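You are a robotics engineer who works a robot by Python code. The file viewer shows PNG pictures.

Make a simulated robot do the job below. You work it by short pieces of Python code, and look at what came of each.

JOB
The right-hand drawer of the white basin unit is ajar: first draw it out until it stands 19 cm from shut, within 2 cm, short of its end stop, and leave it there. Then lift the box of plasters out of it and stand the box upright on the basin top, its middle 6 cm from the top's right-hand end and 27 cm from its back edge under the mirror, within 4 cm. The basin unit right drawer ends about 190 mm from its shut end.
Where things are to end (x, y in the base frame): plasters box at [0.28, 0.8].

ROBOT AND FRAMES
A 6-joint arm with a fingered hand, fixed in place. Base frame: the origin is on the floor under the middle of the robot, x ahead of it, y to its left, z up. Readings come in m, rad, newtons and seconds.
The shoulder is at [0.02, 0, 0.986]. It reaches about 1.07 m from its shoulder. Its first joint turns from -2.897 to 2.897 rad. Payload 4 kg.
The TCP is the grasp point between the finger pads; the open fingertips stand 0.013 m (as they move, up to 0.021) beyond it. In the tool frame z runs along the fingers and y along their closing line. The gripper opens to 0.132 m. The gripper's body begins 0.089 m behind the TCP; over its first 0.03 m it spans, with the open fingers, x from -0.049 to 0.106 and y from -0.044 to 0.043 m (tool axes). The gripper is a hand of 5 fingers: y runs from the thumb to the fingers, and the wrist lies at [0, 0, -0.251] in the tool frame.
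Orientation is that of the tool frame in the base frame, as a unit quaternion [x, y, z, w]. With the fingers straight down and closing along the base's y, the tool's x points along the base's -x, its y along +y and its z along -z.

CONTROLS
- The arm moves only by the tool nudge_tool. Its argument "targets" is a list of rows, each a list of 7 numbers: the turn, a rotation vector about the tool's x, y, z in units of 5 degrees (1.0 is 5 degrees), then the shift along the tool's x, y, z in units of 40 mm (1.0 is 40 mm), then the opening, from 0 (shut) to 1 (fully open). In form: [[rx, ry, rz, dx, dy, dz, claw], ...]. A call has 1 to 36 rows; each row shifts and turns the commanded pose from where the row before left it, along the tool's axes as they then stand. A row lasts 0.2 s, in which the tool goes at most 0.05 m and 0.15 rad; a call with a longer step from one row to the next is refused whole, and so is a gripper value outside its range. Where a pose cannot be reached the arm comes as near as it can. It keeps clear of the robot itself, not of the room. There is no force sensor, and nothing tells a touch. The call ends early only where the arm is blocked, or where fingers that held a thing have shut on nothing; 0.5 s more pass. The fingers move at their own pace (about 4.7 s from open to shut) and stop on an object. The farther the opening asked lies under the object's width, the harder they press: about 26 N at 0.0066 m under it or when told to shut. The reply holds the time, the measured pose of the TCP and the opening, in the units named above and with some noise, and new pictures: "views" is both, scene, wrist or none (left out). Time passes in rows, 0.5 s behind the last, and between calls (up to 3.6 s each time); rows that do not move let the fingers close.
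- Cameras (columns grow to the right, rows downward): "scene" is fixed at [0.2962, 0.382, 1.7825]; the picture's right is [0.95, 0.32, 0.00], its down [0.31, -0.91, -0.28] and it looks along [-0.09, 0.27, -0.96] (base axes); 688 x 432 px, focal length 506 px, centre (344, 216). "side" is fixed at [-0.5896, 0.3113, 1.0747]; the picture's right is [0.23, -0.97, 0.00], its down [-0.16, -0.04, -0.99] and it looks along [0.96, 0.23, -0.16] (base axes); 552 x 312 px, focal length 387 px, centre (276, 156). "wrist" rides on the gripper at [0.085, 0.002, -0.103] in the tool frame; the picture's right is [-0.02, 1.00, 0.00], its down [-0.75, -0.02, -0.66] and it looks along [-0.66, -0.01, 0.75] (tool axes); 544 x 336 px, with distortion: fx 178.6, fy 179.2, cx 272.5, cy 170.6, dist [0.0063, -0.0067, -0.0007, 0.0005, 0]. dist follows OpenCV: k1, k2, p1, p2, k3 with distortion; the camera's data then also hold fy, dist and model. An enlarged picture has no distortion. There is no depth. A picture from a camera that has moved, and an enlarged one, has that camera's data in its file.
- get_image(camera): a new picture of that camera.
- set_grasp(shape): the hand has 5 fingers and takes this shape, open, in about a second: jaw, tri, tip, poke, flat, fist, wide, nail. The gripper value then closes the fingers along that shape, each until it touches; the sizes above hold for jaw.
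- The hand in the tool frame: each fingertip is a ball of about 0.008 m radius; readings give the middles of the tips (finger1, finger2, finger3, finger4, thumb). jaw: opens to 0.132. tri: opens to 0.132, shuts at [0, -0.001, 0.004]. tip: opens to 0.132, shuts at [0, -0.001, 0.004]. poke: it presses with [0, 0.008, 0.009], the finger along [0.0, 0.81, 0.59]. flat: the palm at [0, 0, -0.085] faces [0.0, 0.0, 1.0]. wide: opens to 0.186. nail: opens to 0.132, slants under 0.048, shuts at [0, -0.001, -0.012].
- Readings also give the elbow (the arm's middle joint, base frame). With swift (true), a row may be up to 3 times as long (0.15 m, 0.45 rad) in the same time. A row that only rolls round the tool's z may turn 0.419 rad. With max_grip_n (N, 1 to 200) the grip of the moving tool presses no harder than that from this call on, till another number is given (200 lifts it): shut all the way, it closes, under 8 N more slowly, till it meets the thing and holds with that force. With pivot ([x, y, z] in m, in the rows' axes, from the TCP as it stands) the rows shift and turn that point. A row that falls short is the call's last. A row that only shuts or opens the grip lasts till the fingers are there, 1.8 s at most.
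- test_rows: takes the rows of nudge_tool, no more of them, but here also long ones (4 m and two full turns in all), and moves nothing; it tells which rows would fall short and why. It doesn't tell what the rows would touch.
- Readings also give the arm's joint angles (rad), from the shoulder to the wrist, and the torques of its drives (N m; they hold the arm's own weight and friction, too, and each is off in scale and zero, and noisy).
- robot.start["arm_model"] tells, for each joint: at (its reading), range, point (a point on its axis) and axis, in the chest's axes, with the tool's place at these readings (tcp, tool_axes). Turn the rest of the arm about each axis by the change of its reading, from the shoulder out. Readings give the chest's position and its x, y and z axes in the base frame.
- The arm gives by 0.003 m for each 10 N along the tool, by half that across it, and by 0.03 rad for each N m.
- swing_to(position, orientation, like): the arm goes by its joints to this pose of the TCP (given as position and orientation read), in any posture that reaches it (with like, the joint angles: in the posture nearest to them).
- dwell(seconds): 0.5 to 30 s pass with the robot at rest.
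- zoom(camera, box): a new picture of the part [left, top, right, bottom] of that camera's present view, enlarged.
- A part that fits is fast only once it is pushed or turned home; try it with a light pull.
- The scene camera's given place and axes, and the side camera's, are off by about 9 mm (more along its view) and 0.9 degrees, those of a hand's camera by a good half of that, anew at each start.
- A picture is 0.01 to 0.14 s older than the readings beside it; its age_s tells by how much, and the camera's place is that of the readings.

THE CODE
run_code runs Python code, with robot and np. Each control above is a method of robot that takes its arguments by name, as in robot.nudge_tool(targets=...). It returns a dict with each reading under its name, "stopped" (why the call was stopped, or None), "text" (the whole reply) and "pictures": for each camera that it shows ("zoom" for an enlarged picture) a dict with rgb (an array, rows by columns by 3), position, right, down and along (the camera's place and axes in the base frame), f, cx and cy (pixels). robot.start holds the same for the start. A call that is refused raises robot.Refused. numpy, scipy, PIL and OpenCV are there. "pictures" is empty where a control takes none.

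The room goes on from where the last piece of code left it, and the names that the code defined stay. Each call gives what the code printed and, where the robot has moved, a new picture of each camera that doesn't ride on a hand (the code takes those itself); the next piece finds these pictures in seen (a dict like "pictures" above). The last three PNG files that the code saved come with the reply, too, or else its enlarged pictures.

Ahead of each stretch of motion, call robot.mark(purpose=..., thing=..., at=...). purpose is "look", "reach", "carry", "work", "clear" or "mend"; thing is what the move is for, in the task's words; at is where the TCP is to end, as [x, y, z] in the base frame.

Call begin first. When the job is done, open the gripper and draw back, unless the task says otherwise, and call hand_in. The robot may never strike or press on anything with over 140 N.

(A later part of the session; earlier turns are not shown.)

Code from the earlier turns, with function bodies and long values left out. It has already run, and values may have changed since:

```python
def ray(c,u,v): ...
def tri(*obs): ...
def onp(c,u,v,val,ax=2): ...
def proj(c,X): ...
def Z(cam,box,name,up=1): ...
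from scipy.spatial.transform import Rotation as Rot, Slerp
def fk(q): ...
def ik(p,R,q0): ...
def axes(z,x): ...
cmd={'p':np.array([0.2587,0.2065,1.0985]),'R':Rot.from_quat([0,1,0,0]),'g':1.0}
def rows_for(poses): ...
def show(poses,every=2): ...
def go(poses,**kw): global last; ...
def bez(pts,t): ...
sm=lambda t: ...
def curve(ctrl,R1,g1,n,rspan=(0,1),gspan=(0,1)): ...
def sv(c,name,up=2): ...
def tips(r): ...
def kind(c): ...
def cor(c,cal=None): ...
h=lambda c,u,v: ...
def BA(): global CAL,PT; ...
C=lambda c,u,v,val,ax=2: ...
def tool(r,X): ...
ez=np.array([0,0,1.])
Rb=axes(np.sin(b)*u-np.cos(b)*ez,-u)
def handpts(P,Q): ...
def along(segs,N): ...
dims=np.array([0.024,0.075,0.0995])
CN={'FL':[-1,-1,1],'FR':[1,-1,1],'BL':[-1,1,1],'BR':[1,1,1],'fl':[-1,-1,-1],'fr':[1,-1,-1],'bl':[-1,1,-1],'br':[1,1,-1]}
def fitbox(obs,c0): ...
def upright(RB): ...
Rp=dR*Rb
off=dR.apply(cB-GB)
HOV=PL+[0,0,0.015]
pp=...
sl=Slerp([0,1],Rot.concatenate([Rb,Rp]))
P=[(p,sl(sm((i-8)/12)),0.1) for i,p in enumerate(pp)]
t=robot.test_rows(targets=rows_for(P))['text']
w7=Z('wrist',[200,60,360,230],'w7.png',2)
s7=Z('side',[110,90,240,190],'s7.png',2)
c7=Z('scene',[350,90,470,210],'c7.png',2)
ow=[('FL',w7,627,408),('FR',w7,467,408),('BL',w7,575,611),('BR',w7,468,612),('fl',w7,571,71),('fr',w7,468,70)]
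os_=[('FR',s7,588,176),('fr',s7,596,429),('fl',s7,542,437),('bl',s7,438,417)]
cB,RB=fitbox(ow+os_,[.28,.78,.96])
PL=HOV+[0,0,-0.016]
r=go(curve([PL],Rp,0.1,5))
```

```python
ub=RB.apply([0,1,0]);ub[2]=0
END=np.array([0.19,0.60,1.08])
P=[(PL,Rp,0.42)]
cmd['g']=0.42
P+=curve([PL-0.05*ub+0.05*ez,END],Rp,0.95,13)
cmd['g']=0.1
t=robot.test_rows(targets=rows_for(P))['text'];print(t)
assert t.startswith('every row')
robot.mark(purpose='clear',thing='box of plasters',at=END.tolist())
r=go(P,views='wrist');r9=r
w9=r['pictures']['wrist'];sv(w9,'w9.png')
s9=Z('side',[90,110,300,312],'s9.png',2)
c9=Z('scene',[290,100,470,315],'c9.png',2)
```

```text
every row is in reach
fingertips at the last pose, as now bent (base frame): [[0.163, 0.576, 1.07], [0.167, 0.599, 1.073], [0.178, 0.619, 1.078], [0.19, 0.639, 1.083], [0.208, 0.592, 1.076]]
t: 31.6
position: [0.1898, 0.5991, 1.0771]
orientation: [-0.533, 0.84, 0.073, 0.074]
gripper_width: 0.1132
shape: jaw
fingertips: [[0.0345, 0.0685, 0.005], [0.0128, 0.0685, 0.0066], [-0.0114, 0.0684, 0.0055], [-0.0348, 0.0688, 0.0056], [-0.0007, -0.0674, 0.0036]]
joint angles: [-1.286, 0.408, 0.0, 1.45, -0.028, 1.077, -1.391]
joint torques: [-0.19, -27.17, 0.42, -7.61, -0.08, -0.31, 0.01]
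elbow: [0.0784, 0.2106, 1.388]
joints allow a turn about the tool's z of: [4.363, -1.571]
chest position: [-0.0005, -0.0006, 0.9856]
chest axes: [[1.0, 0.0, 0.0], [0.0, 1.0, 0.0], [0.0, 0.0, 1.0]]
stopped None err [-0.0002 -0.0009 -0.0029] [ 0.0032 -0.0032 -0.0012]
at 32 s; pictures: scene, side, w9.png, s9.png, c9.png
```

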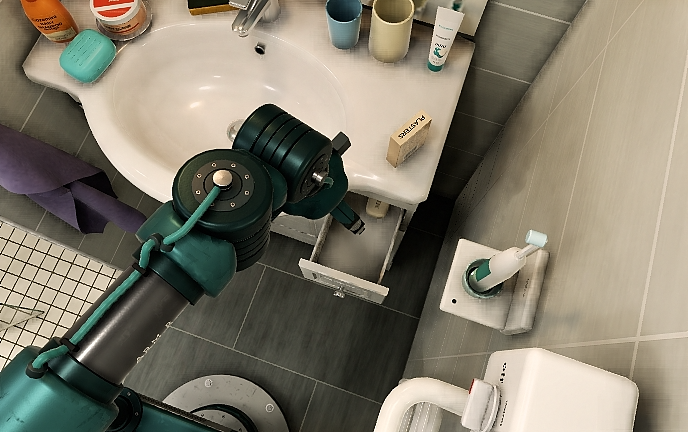

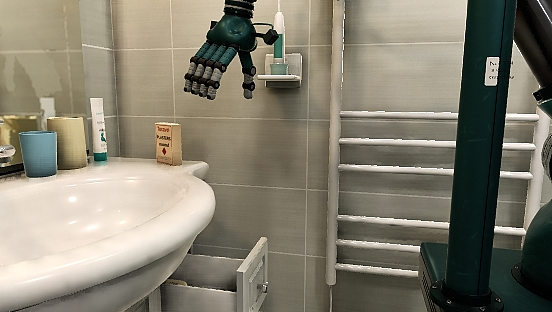

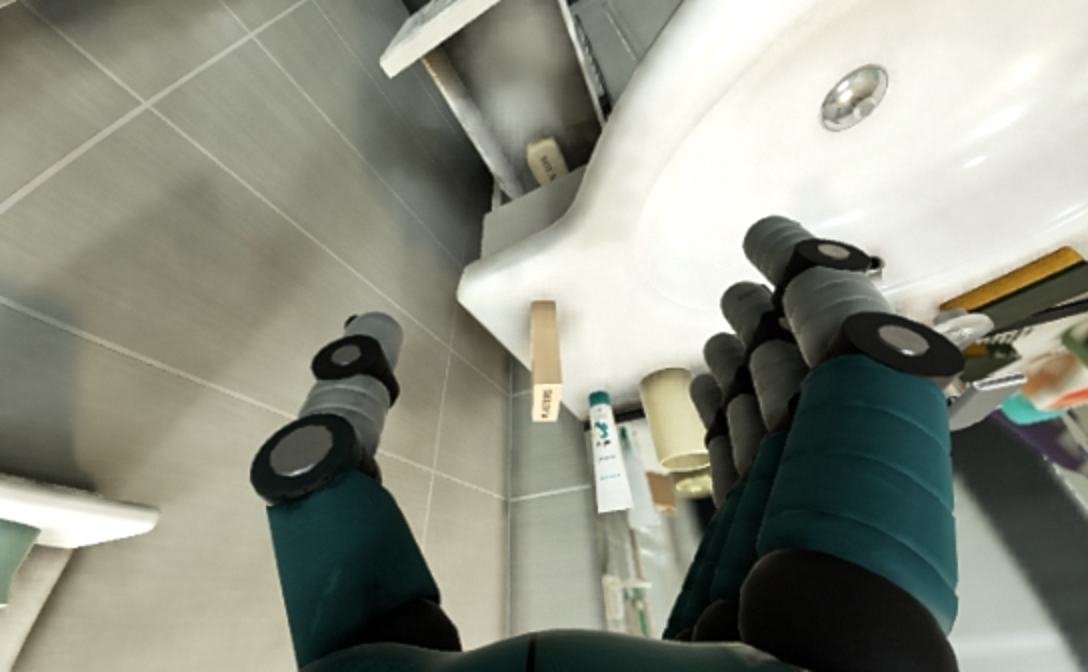

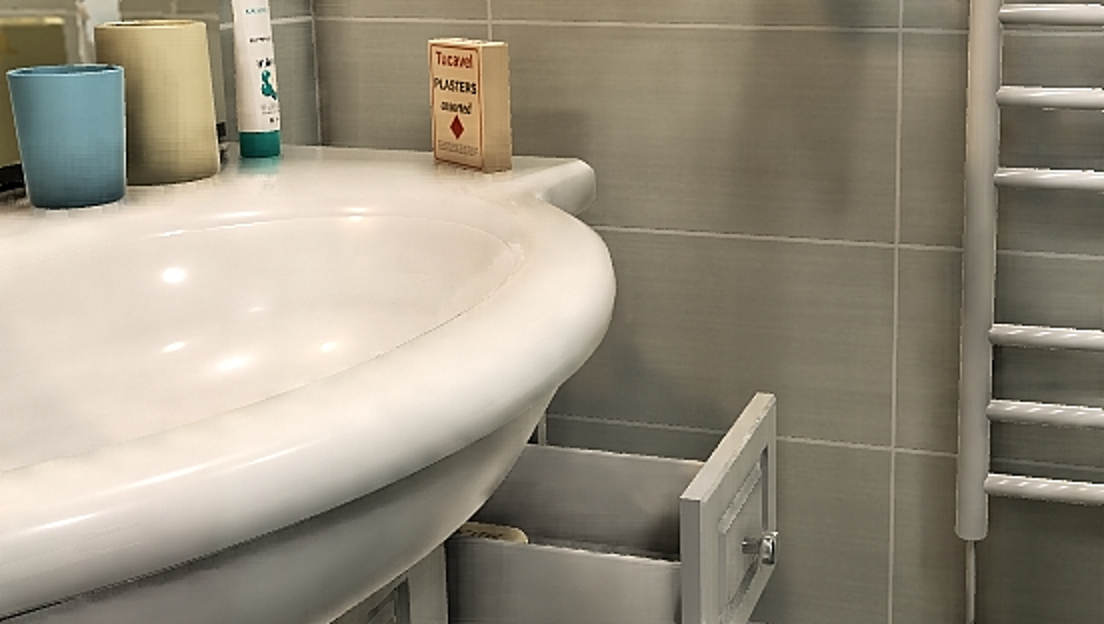

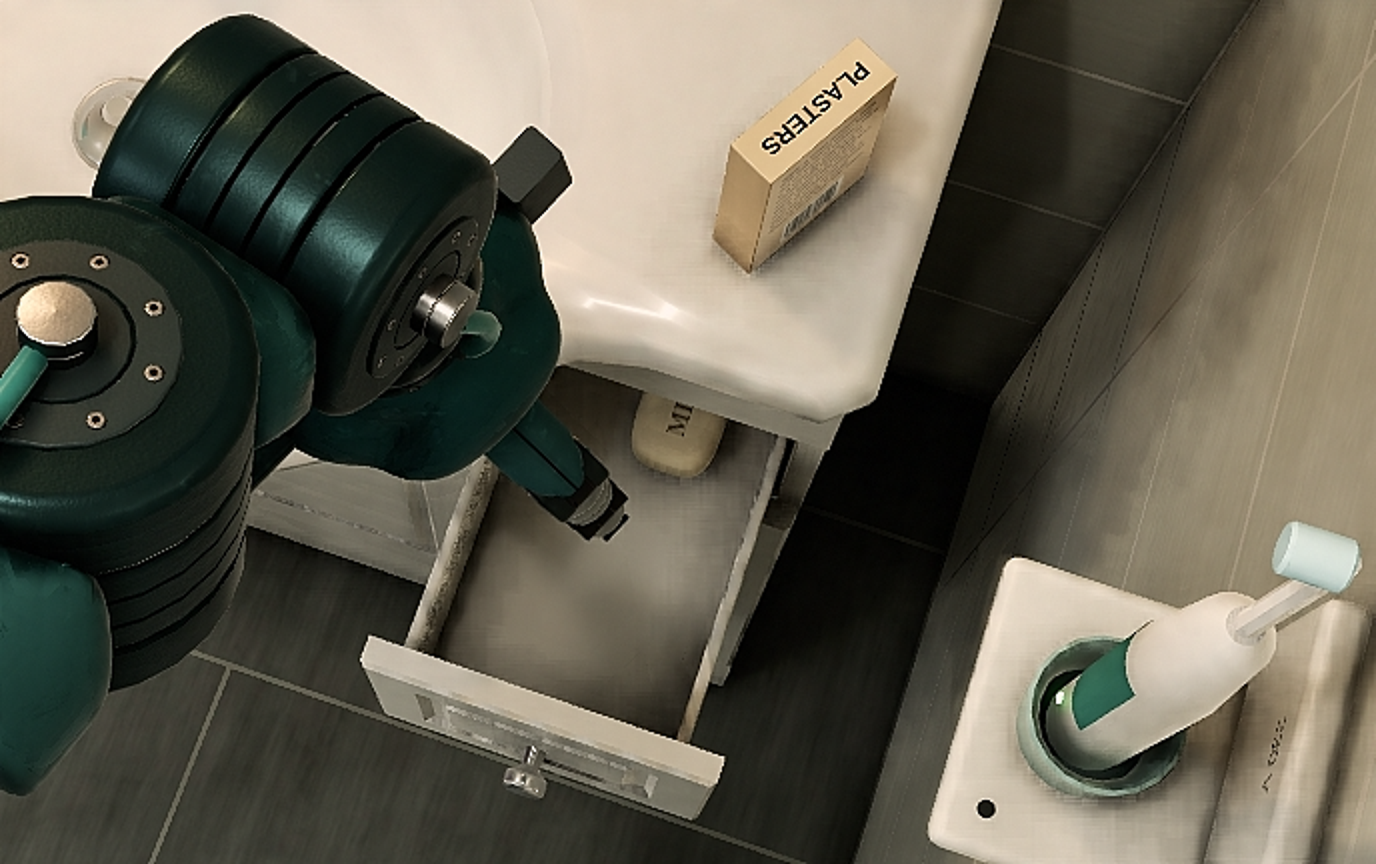

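```python
fitbox([('FL',c9,732,145),('FR',c9,771,183),('BL',c9,859,39),('BR',c9,898,76),('fr',c9,749,272),('FR',s9,508,42),('fr',s9,512,168),('bl',s9,435,162)],[.28,.78,.95])
X=tri(h(cor(c9),724,758),h(cor(s9),758,392));print(X)
print('opening',(PT['doorrec'][1]-PT['recBR'][1])+(PT['btr'][1]-X[0][1]))
```

```text
centre [0.2782 0.7851 0.9508] rot(n,u,z) deg [-0.3  0.1 -4.3] rms mm 0.42 bottom z [np.float64(0.9012), np.float64(0.9012), np.float64(0.9009), np.float64(0.9008)]
(array([0.334 , 0.5617, 0.7093]), [0.0005, 0.0005])
opening 0.19134300815704042
at 32 s; pictures: none, as the robot has not moved
```

Request:
hand_in()

```text
Handed in.
```

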